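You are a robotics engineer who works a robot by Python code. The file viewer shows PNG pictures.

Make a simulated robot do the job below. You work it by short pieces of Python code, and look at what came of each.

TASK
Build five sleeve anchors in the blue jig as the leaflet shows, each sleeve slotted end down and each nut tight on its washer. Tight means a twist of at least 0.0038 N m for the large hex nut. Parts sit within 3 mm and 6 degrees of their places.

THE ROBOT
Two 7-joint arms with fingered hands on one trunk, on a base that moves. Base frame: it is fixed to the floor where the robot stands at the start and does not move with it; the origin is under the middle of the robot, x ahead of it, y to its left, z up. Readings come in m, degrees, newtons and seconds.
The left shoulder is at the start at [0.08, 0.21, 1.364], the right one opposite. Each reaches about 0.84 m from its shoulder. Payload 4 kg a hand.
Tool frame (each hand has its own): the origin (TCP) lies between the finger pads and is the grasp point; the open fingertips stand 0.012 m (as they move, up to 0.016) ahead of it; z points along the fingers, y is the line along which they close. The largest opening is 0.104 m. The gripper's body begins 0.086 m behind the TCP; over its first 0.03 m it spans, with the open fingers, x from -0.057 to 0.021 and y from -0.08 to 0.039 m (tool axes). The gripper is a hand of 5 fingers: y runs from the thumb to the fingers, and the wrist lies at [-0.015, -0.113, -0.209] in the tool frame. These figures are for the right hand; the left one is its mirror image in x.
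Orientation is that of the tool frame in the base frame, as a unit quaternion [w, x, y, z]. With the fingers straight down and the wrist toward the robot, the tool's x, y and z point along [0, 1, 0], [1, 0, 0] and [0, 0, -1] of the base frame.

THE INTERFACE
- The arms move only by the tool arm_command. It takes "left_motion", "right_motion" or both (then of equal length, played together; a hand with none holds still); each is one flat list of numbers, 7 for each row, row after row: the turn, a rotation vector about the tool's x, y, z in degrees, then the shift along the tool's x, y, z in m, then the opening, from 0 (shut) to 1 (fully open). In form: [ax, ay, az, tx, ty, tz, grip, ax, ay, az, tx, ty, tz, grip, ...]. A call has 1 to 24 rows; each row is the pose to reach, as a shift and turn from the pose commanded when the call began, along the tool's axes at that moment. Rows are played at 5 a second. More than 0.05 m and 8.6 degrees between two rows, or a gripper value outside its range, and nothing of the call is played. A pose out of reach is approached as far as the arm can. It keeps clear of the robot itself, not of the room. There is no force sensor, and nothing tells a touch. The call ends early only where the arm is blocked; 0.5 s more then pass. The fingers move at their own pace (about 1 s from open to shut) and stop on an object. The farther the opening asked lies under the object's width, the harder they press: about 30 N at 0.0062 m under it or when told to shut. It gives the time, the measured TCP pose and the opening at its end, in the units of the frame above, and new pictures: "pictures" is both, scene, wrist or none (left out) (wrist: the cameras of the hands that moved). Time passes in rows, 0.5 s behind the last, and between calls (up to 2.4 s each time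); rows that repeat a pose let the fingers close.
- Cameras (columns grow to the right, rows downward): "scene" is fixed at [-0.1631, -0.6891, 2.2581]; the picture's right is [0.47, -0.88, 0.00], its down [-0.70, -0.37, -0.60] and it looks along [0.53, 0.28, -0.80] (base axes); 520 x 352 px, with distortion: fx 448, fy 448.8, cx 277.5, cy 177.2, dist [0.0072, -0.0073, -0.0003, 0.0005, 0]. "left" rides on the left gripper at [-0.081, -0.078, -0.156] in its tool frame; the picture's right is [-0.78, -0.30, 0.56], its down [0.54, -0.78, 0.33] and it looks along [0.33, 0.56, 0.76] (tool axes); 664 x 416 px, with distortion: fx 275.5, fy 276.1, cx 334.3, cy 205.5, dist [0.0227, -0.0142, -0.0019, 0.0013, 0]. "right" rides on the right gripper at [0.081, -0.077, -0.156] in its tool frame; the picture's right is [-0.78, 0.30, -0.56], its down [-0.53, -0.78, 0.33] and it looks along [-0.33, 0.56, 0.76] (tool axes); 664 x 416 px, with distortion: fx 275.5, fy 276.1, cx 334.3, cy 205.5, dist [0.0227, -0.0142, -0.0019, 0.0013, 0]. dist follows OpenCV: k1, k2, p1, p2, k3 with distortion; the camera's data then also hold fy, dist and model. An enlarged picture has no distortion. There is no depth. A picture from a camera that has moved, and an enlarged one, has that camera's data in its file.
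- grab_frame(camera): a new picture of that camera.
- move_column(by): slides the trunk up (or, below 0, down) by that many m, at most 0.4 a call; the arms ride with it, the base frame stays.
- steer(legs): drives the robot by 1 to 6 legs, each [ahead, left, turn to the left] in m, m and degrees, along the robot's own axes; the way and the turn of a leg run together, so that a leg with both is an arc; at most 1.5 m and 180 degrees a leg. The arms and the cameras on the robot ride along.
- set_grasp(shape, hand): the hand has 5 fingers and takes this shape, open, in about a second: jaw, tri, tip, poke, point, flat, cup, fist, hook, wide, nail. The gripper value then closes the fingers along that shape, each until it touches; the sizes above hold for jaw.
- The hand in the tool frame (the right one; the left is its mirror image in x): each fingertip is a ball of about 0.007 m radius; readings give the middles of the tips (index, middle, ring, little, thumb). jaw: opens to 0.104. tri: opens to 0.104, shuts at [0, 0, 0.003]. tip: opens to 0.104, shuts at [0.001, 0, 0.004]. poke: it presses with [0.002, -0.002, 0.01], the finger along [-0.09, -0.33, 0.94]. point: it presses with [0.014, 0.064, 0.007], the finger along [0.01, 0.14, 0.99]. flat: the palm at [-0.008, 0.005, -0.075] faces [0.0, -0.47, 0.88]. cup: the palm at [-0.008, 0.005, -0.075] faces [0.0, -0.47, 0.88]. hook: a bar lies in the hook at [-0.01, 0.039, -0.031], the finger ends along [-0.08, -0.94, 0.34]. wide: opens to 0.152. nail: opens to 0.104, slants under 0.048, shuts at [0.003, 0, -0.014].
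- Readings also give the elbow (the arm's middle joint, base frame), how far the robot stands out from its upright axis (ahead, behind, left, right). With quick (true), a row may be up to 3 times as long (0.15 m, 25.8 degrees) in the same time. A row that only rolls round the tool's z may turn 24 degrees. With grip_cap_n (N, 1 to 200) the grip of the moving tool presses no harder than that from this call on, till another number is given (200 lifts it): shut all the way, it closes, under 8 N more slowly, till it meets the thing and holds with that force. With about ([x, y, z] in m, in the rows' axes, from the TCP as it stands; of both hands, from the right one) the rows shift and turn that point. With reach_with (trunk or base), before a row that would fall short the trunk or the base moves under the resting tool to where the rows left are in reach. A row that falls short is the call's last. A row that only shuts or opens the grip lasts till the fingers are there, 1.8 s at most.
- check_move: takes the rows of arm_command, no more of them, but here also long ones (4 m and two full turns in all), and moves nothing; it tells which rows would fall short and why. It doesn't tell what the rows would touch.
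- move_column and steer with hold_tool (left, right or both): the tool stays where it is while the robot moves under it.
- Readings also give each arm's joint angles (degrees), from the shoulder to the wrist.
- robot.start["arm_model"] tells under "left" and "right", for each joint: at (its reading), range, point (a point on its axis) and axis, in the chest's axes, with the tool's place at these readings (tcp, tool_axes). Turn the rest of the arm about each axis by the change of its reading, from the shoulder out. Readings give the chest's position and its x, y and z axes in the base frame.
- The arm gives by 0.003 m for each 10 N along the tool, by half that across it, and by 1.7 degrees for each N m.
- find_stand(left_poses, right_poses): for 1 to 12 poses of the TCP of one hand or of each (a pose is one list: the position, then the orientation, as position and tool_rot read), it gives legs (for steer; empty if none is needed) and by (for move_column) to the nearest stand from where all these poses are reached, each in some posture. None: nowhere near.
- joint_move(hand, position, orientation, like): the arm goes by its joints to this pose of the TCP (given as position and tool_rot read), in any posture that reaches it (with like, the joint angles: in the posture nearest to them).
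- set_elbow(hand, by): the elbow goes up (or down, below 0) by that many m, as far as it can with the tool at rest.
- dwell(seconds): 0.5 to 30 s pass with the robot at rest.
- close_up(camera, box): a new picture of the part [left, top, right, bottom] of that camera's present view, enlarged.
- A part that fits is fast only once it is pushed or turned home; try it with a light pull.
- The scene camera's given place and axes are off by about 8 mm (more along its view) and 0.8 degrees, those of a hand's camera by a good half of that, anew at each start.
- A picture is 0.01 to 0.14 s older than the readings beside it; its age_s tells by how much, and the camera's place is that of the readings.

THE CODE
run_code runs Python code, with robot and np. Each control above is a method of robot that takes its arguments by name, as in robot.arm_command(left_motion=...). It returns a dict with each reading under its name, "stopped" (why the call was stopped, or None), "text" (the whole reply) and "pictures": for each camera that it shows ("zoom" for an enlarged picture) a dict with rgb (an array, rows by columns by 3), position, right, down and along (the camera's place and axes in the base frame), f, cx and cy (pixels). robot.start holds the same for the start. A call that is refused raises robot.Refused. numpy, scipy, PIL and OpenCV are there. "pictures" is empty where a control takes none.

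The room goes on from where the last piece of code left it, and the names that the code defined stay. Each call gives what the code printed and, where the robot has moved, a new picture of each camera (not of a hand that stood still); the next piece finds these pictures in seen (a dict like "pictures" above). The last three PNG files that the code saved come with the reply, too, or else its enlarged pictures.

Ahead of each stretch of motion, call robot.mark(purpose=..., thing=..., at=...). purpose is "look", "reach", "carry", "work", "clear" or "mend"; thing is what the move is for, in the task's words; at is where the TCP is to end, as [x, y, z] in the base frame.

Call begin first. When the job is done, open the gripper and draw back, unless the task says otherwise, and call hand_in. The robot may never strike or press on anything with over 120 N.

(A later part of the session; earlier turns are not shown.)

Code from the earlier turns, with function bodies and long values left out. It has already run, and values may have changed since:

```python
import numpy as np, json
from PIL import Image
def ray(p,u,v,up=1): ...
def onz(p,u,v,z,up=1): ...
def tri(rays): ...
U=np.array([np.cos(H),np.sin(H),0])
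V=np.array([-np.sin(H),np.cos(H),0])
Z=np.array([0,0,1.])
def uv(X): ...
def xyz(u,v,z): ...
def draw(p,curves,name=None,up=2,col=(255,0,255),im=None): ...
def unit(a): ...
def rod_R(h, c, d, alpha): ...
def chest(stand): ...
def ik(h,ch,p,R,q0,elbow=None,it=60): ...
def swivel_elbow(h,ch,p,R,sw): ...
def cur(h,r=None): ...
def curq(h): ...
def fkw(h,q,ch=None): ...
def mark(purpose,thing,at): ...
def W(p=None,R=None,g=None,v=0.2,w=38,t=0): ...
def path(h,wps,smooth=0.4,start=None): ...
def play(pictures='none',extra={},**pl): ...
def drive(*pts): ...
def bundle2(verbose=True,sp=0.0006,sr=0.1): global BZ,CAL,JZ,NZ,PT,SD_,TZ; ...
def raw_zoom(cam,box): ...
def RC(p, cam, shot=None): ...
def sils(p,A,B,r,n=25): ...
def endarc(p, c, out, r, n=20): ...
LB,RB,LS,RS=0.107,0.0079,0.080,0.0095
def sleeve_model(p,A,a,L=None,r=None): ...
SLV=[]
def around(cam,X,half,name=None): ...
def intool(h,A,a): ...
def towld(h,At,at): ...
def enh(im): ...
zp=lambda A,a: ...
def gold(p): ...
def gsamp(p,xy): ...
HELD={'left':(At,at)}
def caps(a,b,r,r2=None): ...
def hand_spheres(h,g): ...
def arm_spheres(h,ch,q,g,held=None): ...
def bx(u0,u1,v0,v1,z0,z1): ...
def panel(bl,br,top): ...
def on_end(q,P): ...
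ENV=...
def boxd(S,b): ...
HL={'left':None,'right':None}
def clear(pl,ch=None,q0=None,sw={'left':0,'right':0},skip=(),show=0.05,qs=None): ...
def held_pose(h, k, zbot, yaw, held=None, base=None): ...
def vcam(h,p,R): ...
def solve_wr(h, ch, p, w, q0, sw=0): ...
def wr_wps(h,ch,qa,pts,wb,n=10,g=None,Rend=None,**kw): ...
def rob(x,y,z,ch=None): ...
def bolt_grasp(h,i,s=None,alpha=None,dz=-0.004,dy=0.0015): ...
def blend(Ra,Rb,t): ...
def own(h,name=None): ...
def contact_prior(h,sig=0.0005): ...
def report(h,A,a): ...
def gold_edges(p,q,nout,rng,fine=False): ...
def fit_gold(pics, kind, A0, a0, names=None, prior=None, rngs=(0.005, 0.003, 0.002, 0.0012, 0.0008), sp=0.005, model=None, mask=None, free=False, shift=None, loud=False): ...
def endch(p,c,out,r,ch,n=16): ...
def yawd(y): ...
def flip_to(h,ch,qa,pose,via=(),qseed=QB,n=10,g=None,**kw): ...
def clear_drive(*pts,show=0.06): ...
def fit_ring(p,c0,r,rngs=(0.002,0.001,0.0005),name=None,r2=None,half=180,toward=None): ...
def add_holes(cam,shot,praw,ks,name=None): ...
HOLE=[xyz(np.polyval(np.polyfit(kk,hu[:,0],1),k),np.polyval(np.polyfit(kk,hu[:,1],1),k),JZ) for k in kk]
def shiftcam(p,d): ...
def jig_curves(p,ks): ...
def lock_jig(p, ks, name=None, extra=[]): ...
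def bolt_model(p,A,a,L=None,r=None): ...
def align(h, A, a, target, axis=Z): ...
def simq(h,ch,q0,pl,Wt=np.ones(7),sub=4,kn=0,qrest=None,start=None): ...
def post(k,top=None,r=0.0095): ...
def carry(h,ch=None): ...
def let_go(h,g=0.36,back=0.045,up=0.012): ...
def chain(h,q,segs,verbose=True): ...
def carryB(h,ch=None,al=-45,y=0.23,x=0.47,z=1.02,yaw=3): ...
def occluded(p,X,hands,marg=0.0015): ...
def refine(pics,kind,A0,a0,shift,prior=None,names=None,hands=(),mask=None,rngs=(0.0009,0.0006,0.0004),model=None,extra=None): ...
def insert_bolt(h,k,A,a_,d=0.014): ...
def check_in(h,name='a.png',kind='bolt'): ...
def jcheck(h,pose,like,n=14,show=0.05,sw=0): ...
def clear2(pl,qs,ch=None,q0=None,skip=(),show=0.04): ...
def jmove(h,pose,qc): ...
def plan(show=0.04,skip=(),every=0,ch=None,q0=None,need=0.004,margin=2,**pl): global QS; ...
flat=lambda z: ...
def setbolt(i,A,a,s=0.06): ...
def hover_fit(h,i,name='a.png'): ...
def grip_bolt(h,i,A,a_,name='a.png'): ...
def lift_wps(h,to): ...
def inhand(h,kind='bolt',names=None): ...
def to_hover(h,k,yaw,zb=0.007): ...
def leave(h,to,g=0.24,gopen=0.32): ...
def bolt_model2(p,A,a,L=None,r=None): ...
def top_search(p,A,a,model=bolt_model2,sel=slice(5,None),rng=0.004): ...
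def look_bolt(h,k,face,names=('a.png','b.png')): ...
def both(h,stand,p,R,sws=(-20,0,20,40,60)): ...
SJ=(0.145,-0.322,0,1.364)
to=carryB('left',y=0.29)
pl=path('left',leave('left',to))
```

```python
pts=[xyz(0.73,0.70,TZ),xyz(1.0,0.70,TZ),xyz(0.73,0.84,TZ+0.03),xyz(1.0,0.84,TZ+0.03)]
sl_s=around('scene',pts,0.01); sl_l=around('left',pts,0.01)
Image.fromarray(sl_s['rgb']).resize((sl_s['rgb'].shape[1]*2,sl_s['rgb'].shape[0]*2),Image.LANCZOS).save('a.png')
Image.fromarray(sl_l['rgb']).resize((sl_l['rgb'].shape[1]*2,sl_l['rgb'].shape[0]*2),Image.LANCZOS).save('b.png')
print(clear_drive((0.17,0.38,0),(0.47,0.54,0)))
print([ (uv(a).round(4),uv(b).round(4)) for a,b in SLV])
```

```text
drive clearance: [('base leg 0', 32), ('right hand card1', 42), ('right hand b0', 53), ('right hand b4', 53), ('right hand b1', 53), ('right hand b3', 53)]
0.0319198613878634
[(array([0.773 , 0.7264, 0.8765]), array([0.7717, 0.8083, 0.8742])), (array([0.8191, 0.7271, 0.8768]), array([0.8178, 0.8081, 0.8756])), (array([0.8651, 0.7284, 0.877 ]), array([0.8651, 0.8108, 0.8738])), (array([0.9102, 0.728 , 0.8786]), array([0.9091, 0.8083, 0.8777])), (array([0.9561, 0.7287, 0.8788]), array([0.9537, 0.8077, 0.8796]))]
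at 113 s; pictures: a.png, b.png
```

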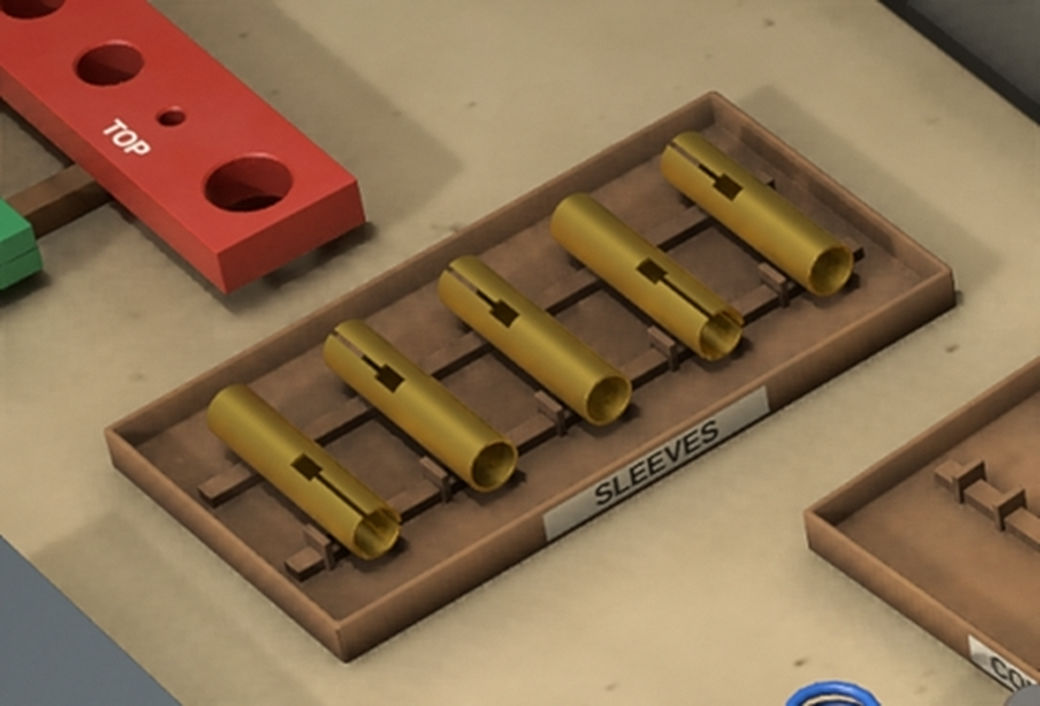

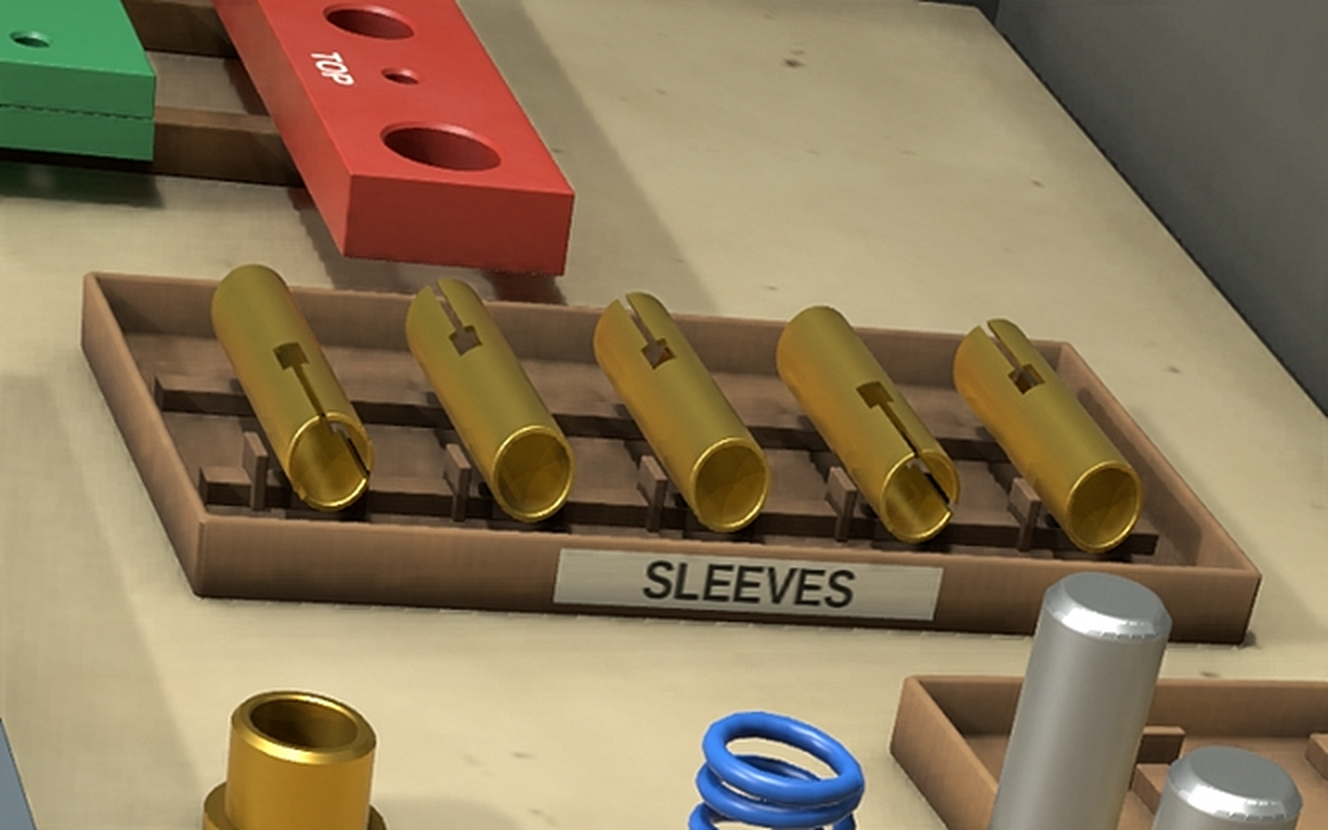

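```python
ps=RC(sl_s,'scene'); pL=RC(sl_l,'left')
ZS=TZ+0.0185
res=[]
for i,(A,B) in enumerate(SLV):
    a0=unit(xyz(-0.015,1,0)-xyz(0,0,0)); A0=A.copy(); A0[2]=ZS
    A2,a2,info=fit_gold([ps,pL],'sleeve',A0,a0,prior=lambda A,a:np.r_[a[2]/0.003,(A[2]-ZS)/0.001],shift=[0,0.003],free=True,names=['a.png','b.png'] if i==1 else None)
    print(i,uv(A2).round(4),uv(a2).round(3),info); res.append((A2,a2))
for nm,s_,l_ in (('R rail near',(297,577),(203,484)),('R rail far',(286,566),(199,468)),('L rail near',(208,498),(157,393)),('L rail far',(197,488),(152,378)),('stop top near',(327,546),(255,457)),('stop top far',(305,528),(244,434)),('tray corner',(340,627),(203,519))):
    X,e=tri([ray(ps,*s_,2),ray(pL,*l_,2)]); print(nm,uv(X).round(4),e,'on z',uv(onz(ps,*s_,TZ+0.009,2)).round(4))
```

```text
0 [0.7731 0.725  0.8797] [-0.018  1.     0.   ] ['101/120', '71/80 sh[1.5 0.5]', 'L 79.80 r 9.45']
1 [0.8191 0.7261 0.8797] [-0.019  1.    -0.   ] ['91/116', '82/100 sh[1.5 0.5]', 'L 79.72 r 9.52']
2 [0.8652 0.7274 0.8797] [-0.017  1.    -0.001] ['96/117', '83/112 sh[1.4 0.5]', 'L 79.82 r 9.49']
3 [0.9113 0.7285 0.8797] [-0.018  1.    -0.001] ['101/119', '86/111 sh[1.4 0.7]', 'L 79.87 r 9.49']
4 [0.9569 0.7292 0.88  ] [-0.018  1.     0.   ] ['89/116', '94/114 sh[1.4 1. ]', 'L 79.80 r 9.41']
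R rail near [0.749  0.7362 0.8687] [0.8, 0.8] on z [0.7473 0.7343 0.8703]
R rail far [0.749  0.742  0.8696] [0.9, 0.9] on z [0.7476 0.741  0.8703]
L rail near [0.7488 0.7882 0.8671] [0.2, 0.2] on z [0.7471 0.7847 0.8703]
L rail far [0.7485 0.7936 0.8681] [0.3, 0.3] on z [0.7471 0.7911 0.8703]
stop top near [0.7602 0.7344 0.8757] [0.2, 0.2] on z [0.7627 0.74   0.8703]
stop top far [0.76   0.7464 0.8755] [0.3, 0.3] on z [0.7622 0.7518 0.8703]
tray corner [0.742  0.7001 0.8761] [0.4, 0.4] on z [0.7444 0.7058 0.8703]
at 113 s; pictures: a.png, b.png
```

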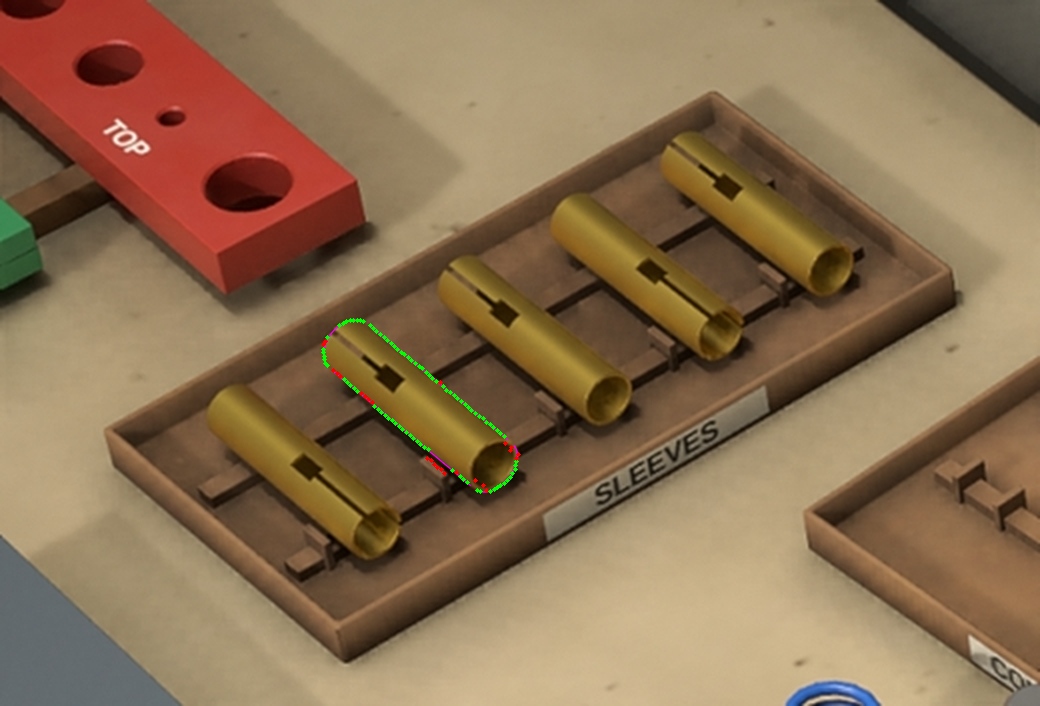

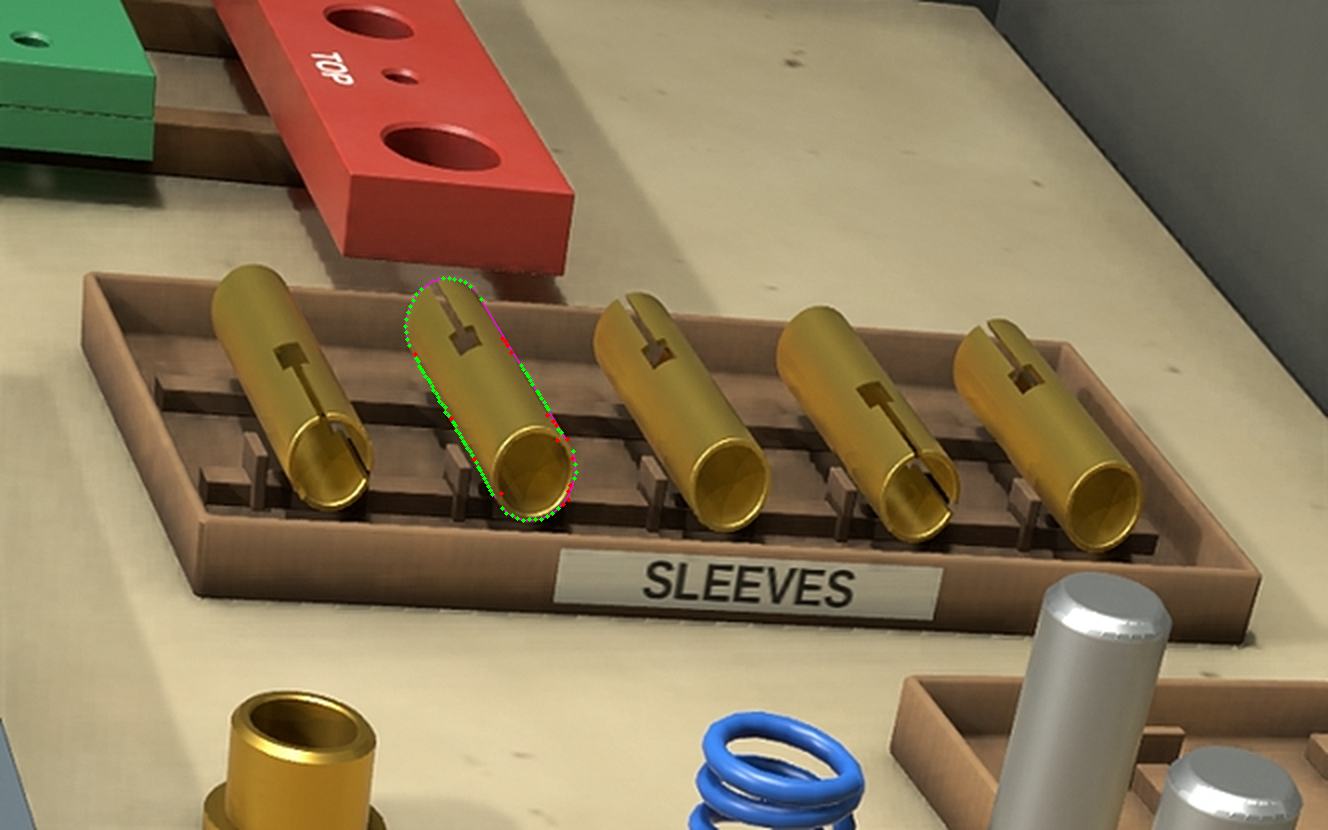

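```python
LS=0.0798
asl=unit(-0.018*U+V)
SLV=[(np.r_[A[:2],ZS],np.r_[A[:2],ZS]+LS*asl) for A,a in res]
SLOTR={0:True,1:False,2:False,3:True,4:False}
def slv(i): # slotted end and direction toward the plain end
    A,B=SLV[i]; return (A,unit(B-A)) if SLOTR[i] else (B,unit(A-B))
g=bolt_grasp('right',2,dz=-0.0046,dy=0.0005)
mark('reach','cone bolt',g[0])
r=drive((0.17,0.38,0),(0.47,0.54,0))
p,R=cur('right')
pl=path('right',[W(g[0]+0.10*Z+0.15*(p-g[0])*[1,1,0],blend(R,g[1],0.8)),W(g[0]+0.045*Z,g[1],0.24,v=0.12)])
if plan(right=pl,margin=0):
    r=play(right=pl); A,a_=hover_fit('right',2)
```

```text
stand (array([0.4673, 0.5406, 1.3637]), np.float64(-0.19758726830244977), [0.6212, 0.3501, -19.8])
right 11 rows; end q [-42.  43.   8.  43. 140. 101. -59.] miss 0.0 limit margin 9.0 (j6 row 6) max step 10.0
clearance: [('right hand wall', 27, 10), ('L wrist R wrist', 36, 7)]
11 rows: every row is in reach
right at [0.9716 0.5247 0.9224] off mm [ 1.5 -1.7  0.4] deg 0.26 w 0.0238 q [-43.2, 42.3, 10.6, 44.5, 138.2, 100.9, -59.8] elbow [0.679 0.461 1.131]
own camera sees it off by [1.1 0.2 0. ] ['66/77']
at 123 s; pictures: scene, right, left, a.png
```

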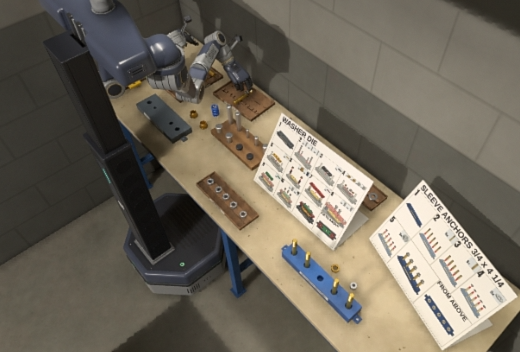

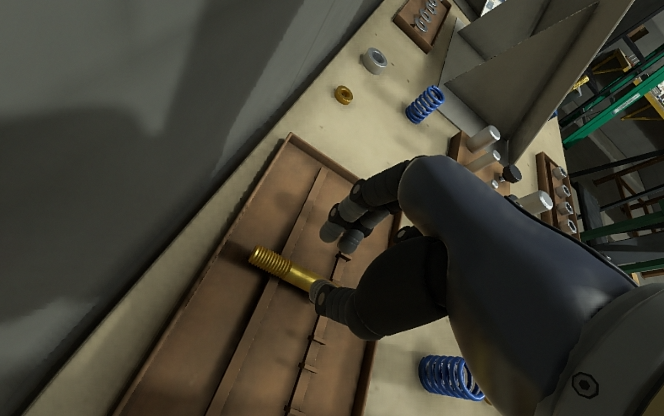

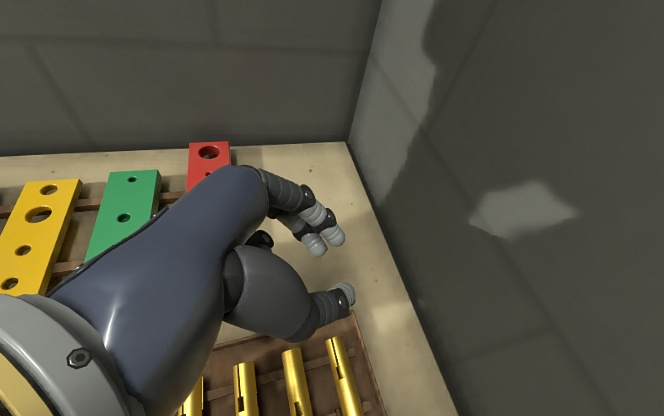

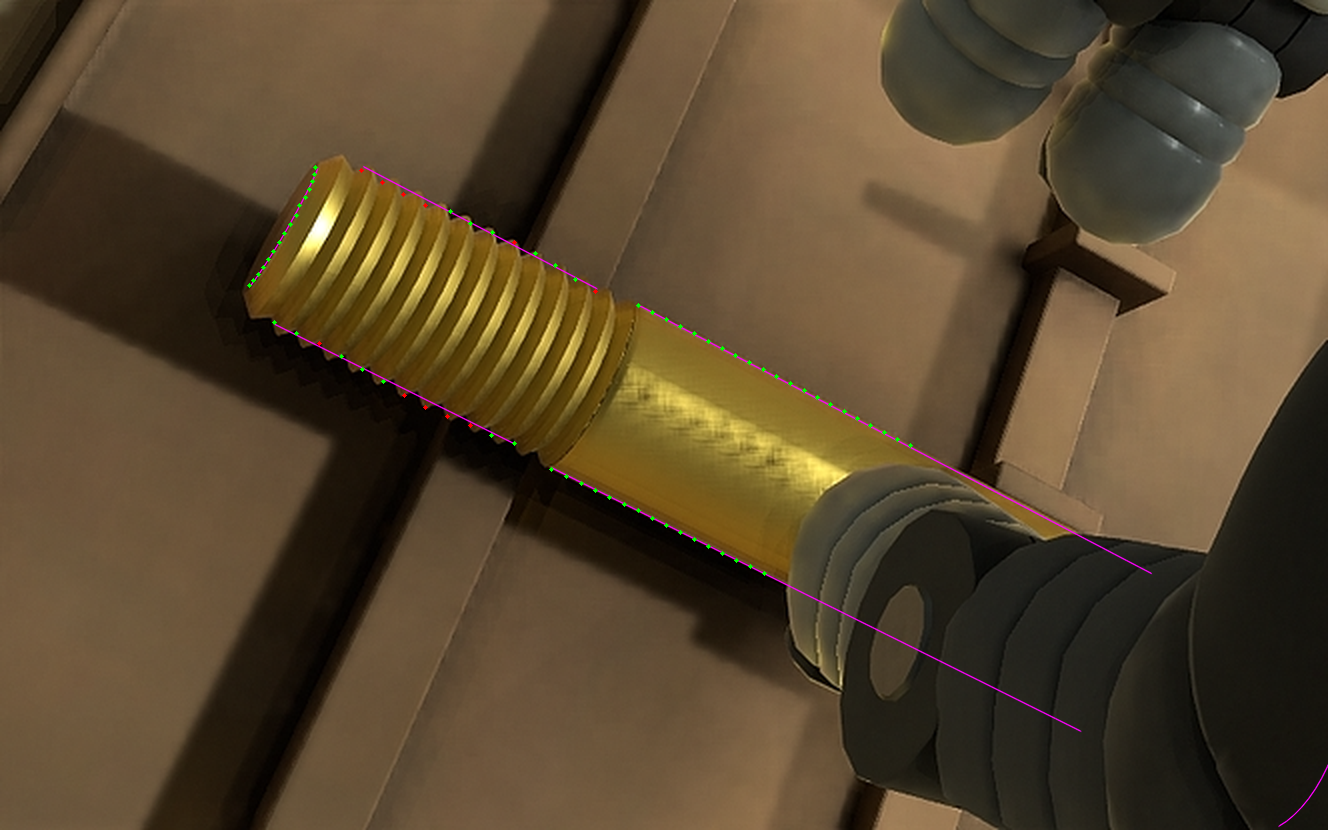

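```python
grip_bolt('right',2,A,a_)
```

```text
right at [0.9716 0.5263 0.8764] off mm [ 0.5 -0.3 -0.6] deg 0.24 w 0.0091 q [-42.9, 43.5, 11.5, 33.8, 138.0, 93.3, -54.0] elbow [0.684 0.462 1.133]
[[0.0095, 0.0098, 0.0034], [-0.0095, 0.0101, 0.0045], [-0.0248, -0.0073, -0.0584], [-0.0362, -0.0084, -0.0638], [-0.0001, -0.0155, 0.0038]]
(array([-0.0602, -0.001 , -0.0074]), array([0.9955, 0.0016, 0.0951]))
at 126 s; pictures: scene, right, a.png
```

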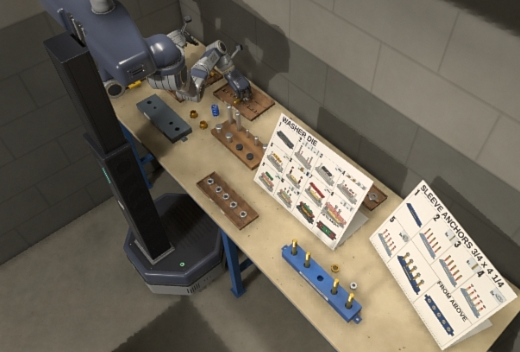

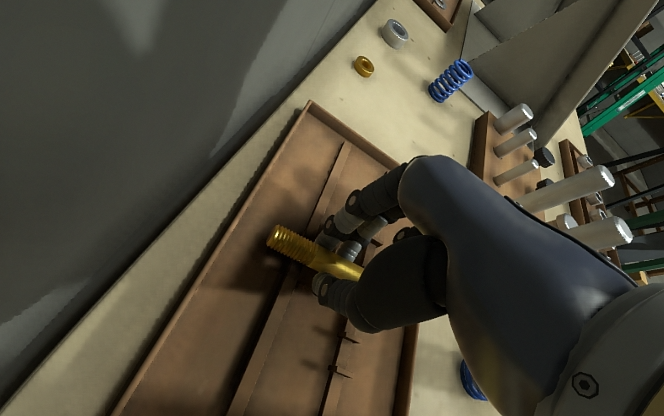

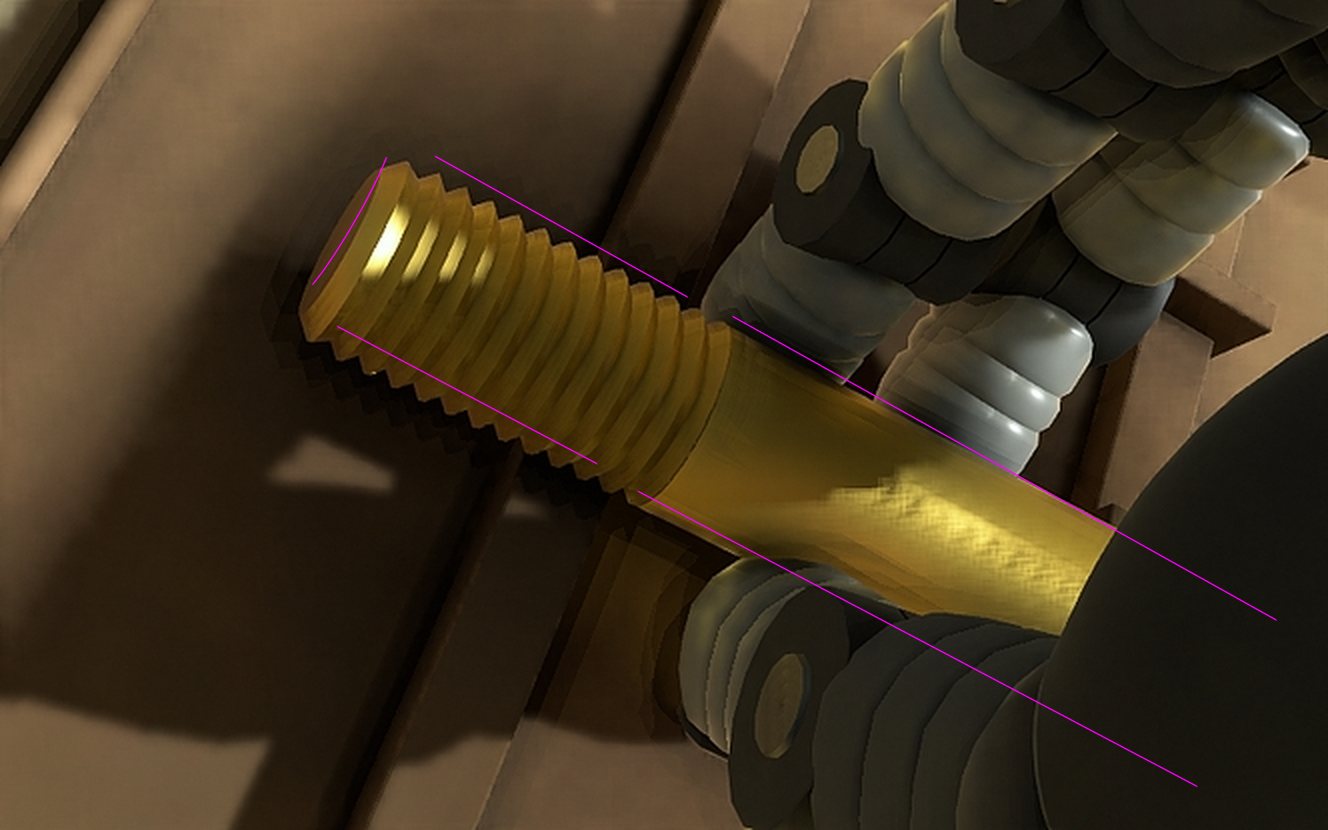

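```python
to=carryB('right',y=0.29)
pl=path('right',lift_wps('right',to))
if plan(right=pl,margin=0,skip=(('held','table'),)):
    mark('carry','cone bolt',held_pose('right',2,JZ-0.014,3)[0]); r=play(right=pl); print(r['right_fingertips'])
ALS=15; SSL=0.043
def sleeve_grasp(h,i,s=None,alpha=None,dz=-0.004,dy=0.0012,Aa=None):
    A,a=Aa or slv(i); R=rod_R(h,-a,-Z,ALS if alpha is None else alpha)
    return A+(s or SSL)*a+dz*Z-0.0035*R[:,2]+dy*R[:,1],R
def to_pick(h,g,ch=None,q=None,hov=0.045):
    p,R=cur(h) if ch is None else fkw(h,q,ch)
    return [W(g[0]+0.10*Z+0.15*(p-g[0])*[1,1,0],blend(R,g[1],0.8),w=42),W(g[0]+hov*Z,g[1],0.25,v=0.12)]
g=sleeve_grasp('left',4)
for st in ((0.47,0.70,0),(0.47,0.74,0),(0.42,0.74,0),(0.42,0.74,-10),(0.47,0.70,-15)):
    ch=chest((*st,1.364)); print(st)
    pl=path('left',to_pick('left',g,ch,curq('left'))+[W(*g,v=0.05)],start=(*fkw('left',curq('left'),ch),0.24))
    plan(left=pl,ch=ch,margin=0); clear_drive(st)
```

```text
right 14 rows; end q [-30.  -5.  19. 108. 133.  75. -59.] miss 0.0 limit margin 14.0 (j6 row 5) max step 11.0
clearance: [('right hand table', 6, 0), ('right hand wall', 26, 1), ('L wrist R wrist', 33, 5)]
14 rows: every row is in reach
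right at [0.9334 0.2471 1.0184] off mm [-2.4 -2.3 -1.6] deg 0.5 w 0.0076 q [-31.1, -5.8, 20.1, 108.9, 133.9, 75.2, -58.8] elbow [0.498 0.31  1.068]
[[0.0079, 0.0089, 0.0047], [-0.0095, 0.0101, 0.0045], [-0.0252, -0.004, -0.066], [-0.0368, -0.005, -0.0701], [-0.0012, -0.0153, 0.0033]]
(0.47, 0.7, 0)
left 20 rows; end q [ -35.   14.    4.   76.  146.   66. -145.] miss 0.0 limit margin 16.0 (j5 row 14) max step 8.0
clearance: [('left hand table', 6, 19)]
drive clearance: [('right hand posts', 50), ('right held posts', 52)]
(0.47, 0.74, 0)
left 20 rows; end q [ -38.   18.    0.   70.  145.   69. -139.] miss 0.0 limit margin 18.0 (j5 row 14) max step 7.0
clearance: [('left hand table', 6, 19)]
drive clearance: [('base leg 1', 45), ('right hand posts', 49), ('right held posts', 51)]
(0.42, 0.74, 0)
left 20 rows; end q [ -34.   26.    1.   60.  145.   64. -142.] miss 0.0 limit margin 17.0 (j5 row 14) max step 8.0
clearance: [('left hand table', 6, 19)]
drive clearance: [('right held posts', 7), ('right hand posts', 35), ('base leg 1', 45), ('right held block', 53)]
(0.42, 0.74, -10)
left 19 rows; end q [ -29.   18.    7.   70.  144.   66. -144.] miss 0.0 limit margin 18.0 (j5 row 13) max step 8.0
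clearance: [('left hand table', 6, 18)]
drive clearance: [('right held posts', 4), ('right hand posts', 28), ('right held block', 53), ('base leg 1', 58)]
(0.47, 0.7, -15)
left 19 rows; end q [ -31.    2.   13.   88.  146.   67. -145.] miss 0.0 limit margin 16.0 (j5 row 12) max step 8.0
clearance: [('left hand table', 6, 18)]
drive clearance: [('right held posts', 45), ('right held block', 53), ('right hand posts', 60)]
at 129 s; pictures: scene, right
```

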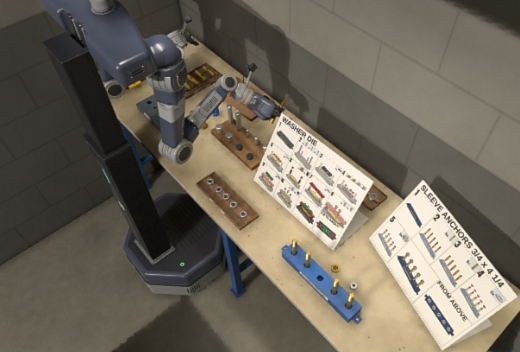

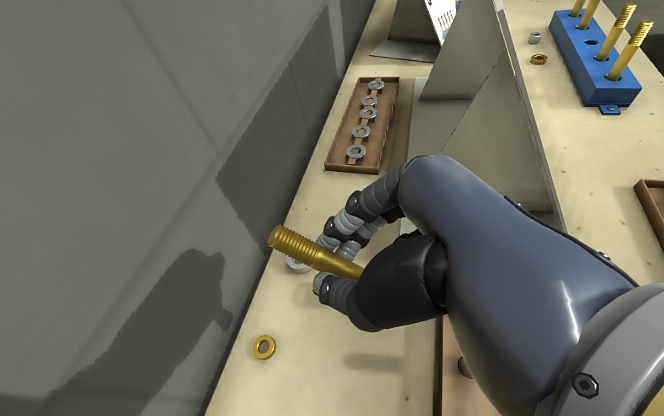

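```python
rw7_raw=raw_zoom('right',[305,65,425,185]); rw7_full=robot.grab_frame(camera='right')['pictures']['right']; rw7_gus=raw_zoom('right',[380,0,600,240]); rw7_jig=raw_zoom('right',[520,0,664,130])
Image.fromarray(rw7_raw['rgb']).resize((rw7_raw['rgb'].shape[1]*2,rw7_raw['rgb'].shape[0]*2),Image.LANCZOS).save('b.png')
def hover_fit_s(h,i,name='a.png'):
    A,a0=slv(i); po=RC(around(h,[A+0.02*a0,A+LS*a0],0.022),h)
    A2,a2,info=fit_gold([po],'sleeve',A,a0,names=[name],rngs=(0.003,0.002,0.0012,0.0008),prior=lambda A,a:np.r_[(A[2]-ZS)/0.0001,(a-a0)/0.002],mask=lambda p,X,k:~occluded(p,X,[h]))
    print('own camera sees it off by',(uv(A2-A)*1000).round(1),info); return A2,a2
g=sleeve_grasp('left',4); mark('reach','sleeve',g[0])
if clear_drive((0.47,0.69,0))>0.03:
    r=drive((0.47,0.69,0))
    pl=path('left',to_pick('left',g))
    if plan(left=pl,margin=0):
        r=play(left=pl); A,a_=hover_fit_s('left',4)
```

```text
drive clearance: [('right hand posts', 50), ('right held posts', 52)]
stand (array([0.4706, 0.6911, 1.3645]), np.float64(0.027057401097259657), [0.6719, 0.4932, -19.8])
left 15 rows; end q [ -35.   14.    5.   84.  148.   73. -151.] miss 0.0 limit margin 16.0 (j5 row 14) max step 8.0
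clearance: []
15 rows: every row is in reach
left at [0.9553 0.7651 0.923 ] off mm [-2.2 -0.  -1.2] deg 0.39 w 0.027 q [-33.6, 13.4, 3.4, 84.9, 148.5, 73.2, -151.3] elbow [0.588 0.868 1.067]
own camera sees it off by [-0.7  1.   0. ] ['95/95']
at 134 s; pictures: scene, right, left, b.png, a.png
```

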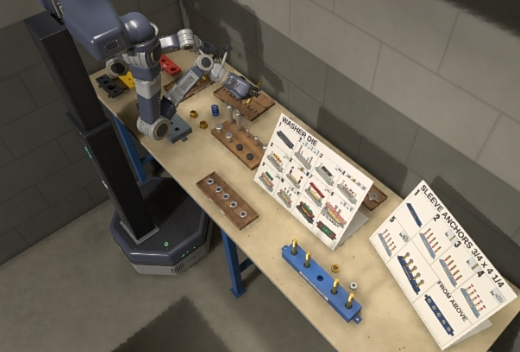

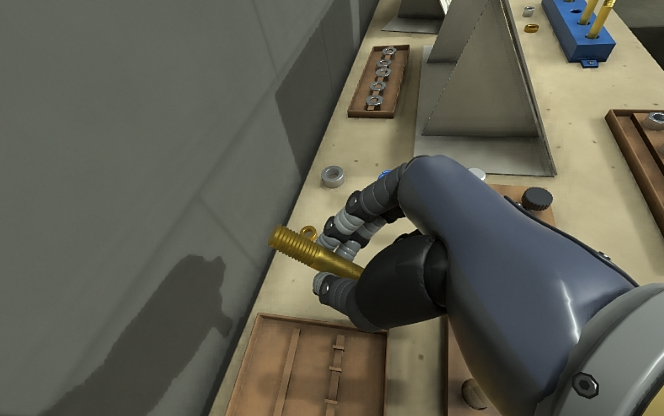

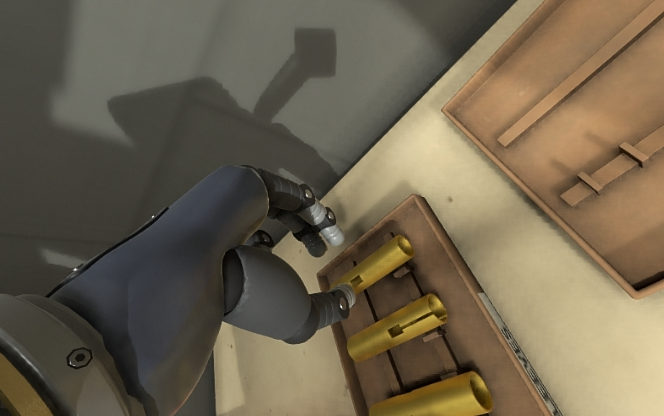

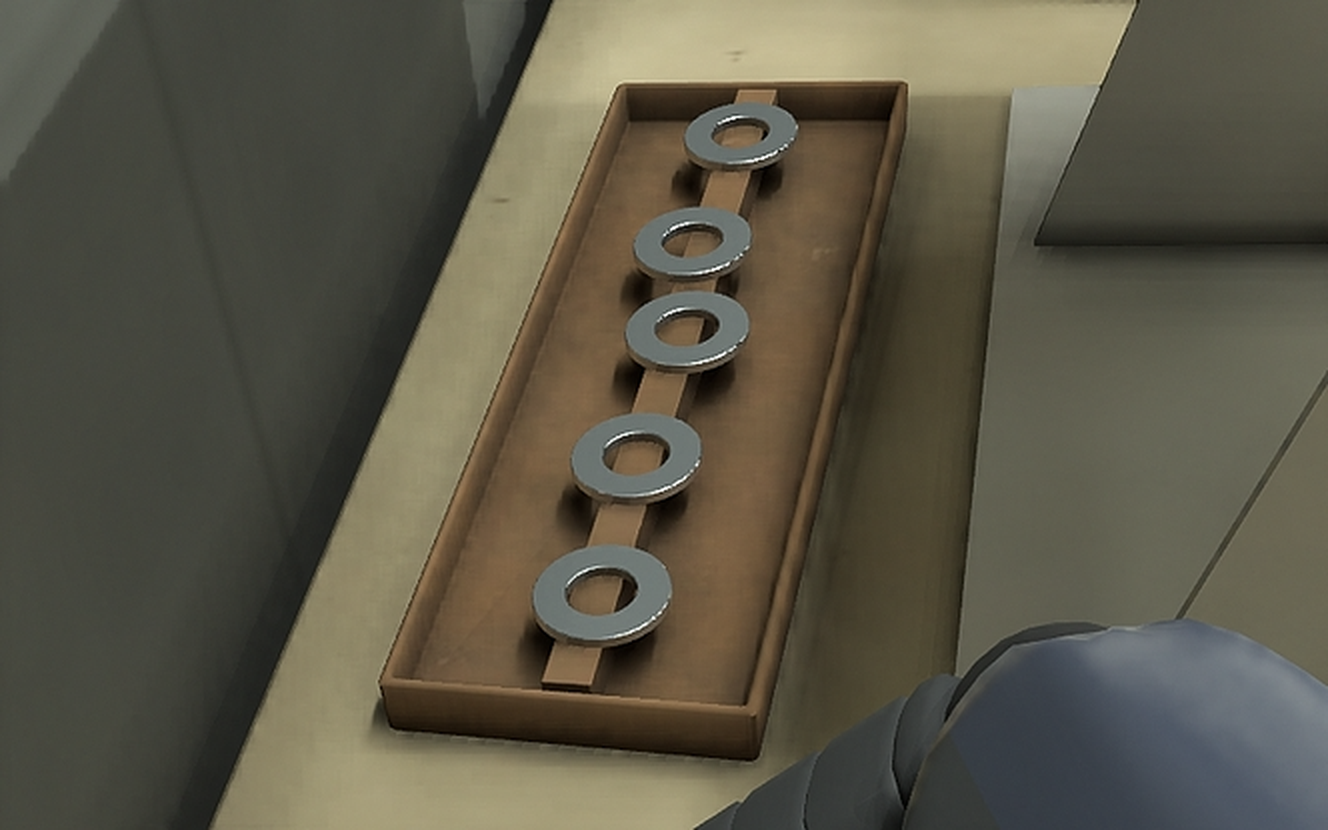

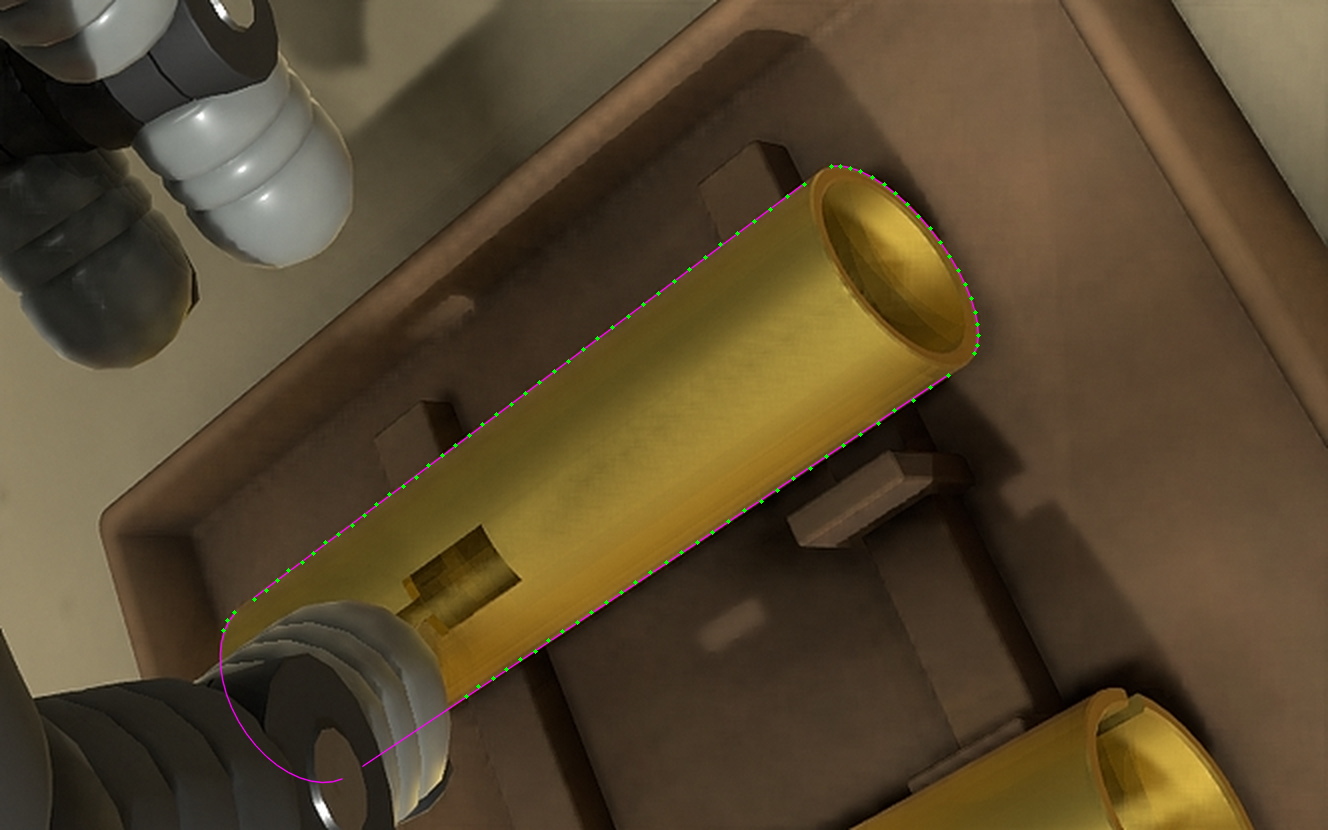

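```python
po=RC(around('left',[A+0.02*a_,A+LS*a_],0.022),'left')
A3,a3,info=fit_gold([po],'sleeve',A,a_,rngs=(0.0012,0.0008,0.0006),prior=lambda A,a:np.r_[(a-a_)/0.002],mask=lambda p,X,k:~occluded(p,X,['left'])); print('free depth',(uv(A3-A)*1000).round(2),info)
SSL=0.045
def grip_sleeve(h,A,a_,name='a.png',cap=10,dz=-0.004):
    c=A+SSL*a_; c[2]=ZS; a_=unit(a_*[1,1,0]); A=c-SSL*a_
    g=sleeve_grasp(h,None,Aa=(A,a_),dz=dz)
    pl=path(h,[W(g[0]+0.014*Z,g[1],v=0.06),W(*g,v=0.035),W(t=0.2)]); pl+=[(*g,0.0)]
    r=play(**{h:pl},extra=dict(grip_cap_n=cap)); print(r[h+'_fingertips'])
    HELD[h]=intool(h,A,a_); HL[h]=(*HELD[h],LS,0.0095); print(HELD[h])
    po=own(h); draw(po,sleeve_model(po,*towld(h,*HELD[h])),name)
grip_sleeve('left',A,a_)
```

```text
free depth [-0.03 -0.06  0.16] ['94/94']
left at [0.9571 0.7631 0.8807] off mm [ 0.4 -1.   1.5] deg 0.45 w 0.0143 q [-33.4, 12.1, 3.0, 77.8, 146.6, 65.7, -146.5] elbow [0.584 0.873 1.066]
[[-0.0078, 0.0135, 0.0041], [0.0073, 0.0141, 0.003], [0.0247, -0.0067, -0.0614], [0.0358, -0.0077, -0.0663], [-0.0005, -0.0159, 0.0022]]
(array([ 0.0451, -0.0017,  0.0131]), array([-0.9653,  0.0038, -0.2611]))
at 137 s; pictures: scene, left, a.png
```

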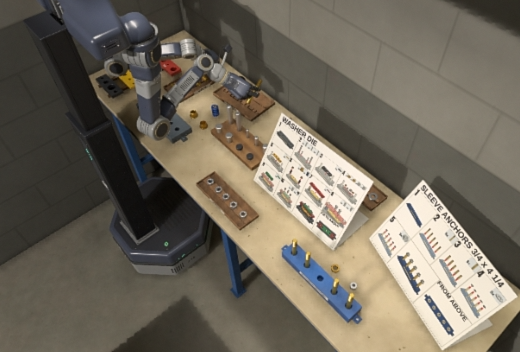

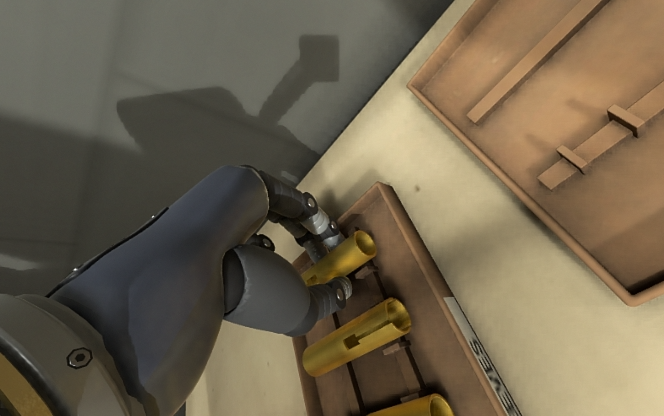

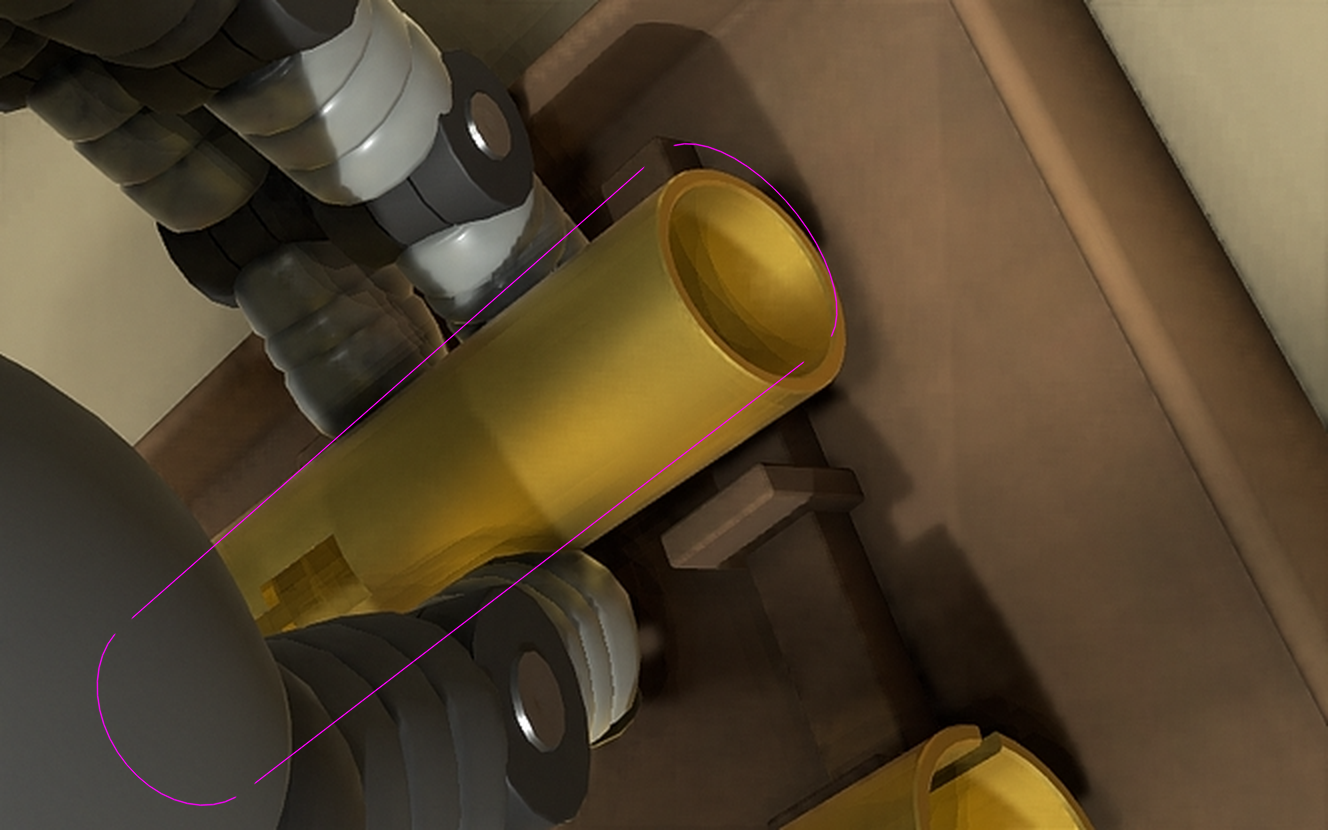

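```python
def sleeve_top(p,A,a,L=None,r=None):
    L=L or LS; r=r or RS
    return sils(p,A+0.012*a,A+(L-0.002)*a,r,40)+[endarc(p,A+L*a,a,r)]
def sleeve_top2(p,A,a):
    B=A+LS*a; return sleeve_top(p,A,a)
def own_sleeve(h,name='a.png',po=None):
    A,a_=towld(h,*HELD[h]); po=po or own(h); pr=contact_prior(h,0.002)
    A,a_,info=fit_gold([po],'sleeve',A,a_,model=sleeve_top,prior=pr,mask=lambda p,X,k:~occluded(p,X,[h],-0.001),rngs=(0.003,0.002,0.0012,0.0008,0.0006),names=[name])
    print(info); HELD[h]=report(h,A,a_); HL[h]=(*HELD[h],LS,0.0095); return A,a_
A,a_=own_sleeve('left'); print(uv(A),uv(a_))
```

```text
['46/50']
left end [45.2 -0.4 14.4] dir [-0.962 -0.043 -0.27 ] at x=0 [ 0.  -2.4  1.7] tip dist [16.8, 16.2, 13.5]
[0.9561 0.8104 0.8786] [-0.0296 -0.9995  0.0094]
at 137 s; pictures: a.png
```

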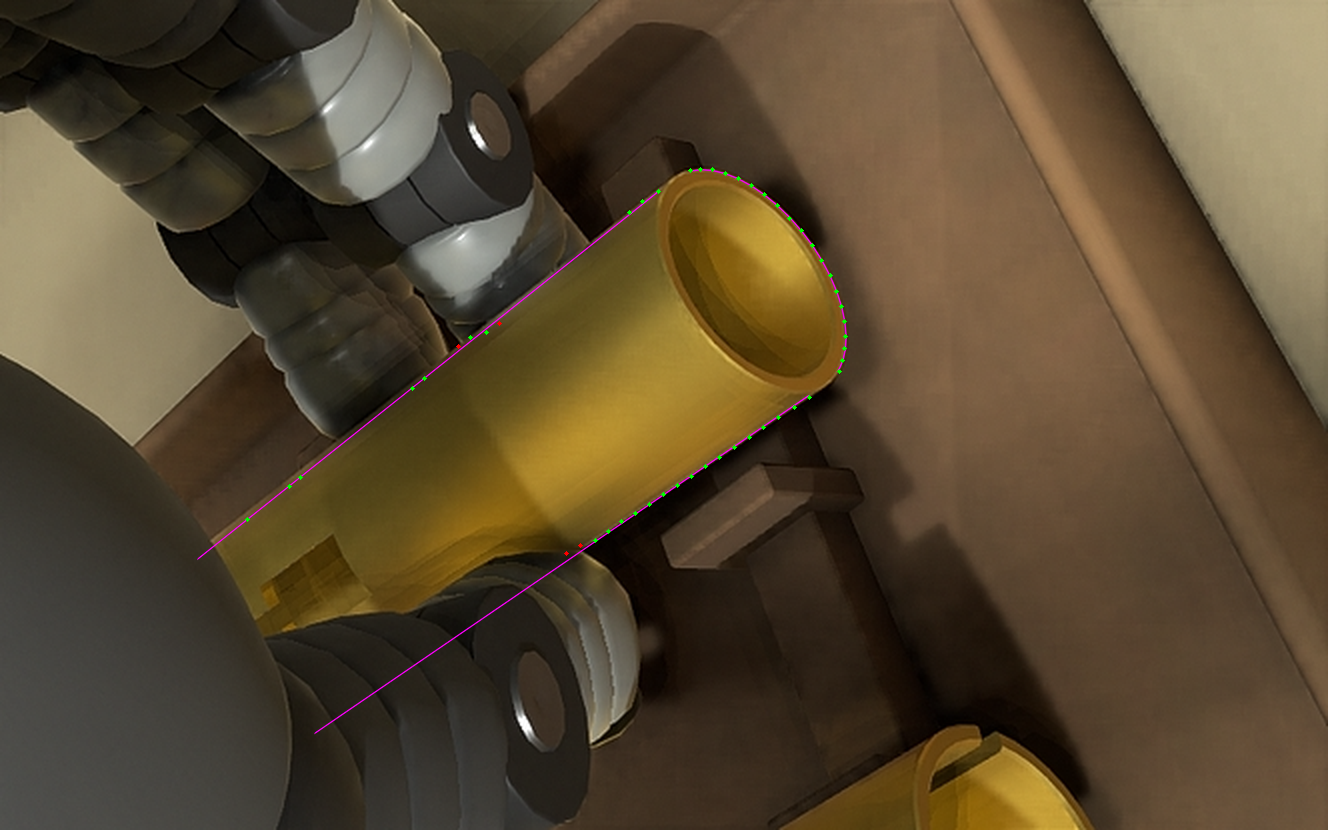

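```python
p,R=cur('left'); mark('carry','sleeve',held_pose('left',0,JZ-0.01,0)[0])
r=play(left=path('left',[W(p+0.012*Z,v=0.03),W(p+0.03*Z,v=0.07)])); print(r['left_fingertips'])
A,a_=own_sleeve('left')
```

```text
left at [0.9586 0.7628 0.9113] off mm [ 1.5 -0.3  0.6] deg 0.0 w 0.0142 q [-33.4, 12.8, 2.9, 82.7, 147.8, 70.4, -149.7] elbow [0.587 0.87  1.068]
[[-0.0095, 0.0134, 0.0038], [0.0087, 0.0149, 0.0044], [0.0256, -0.0043, -0.0657], [0.0364, -0.006, -0.0703], [0.0006, -0.0155, 0.0031]]
['44/46']
left end [43.6 -0.4 17.5] dir [-0.951 -0.018 -0.31 ] at x=0 [ 0.  -1.3  3.3] tip dist [15.2, 16.1, 14.2]
at 139 s; pictures: scene, left, a.png
```

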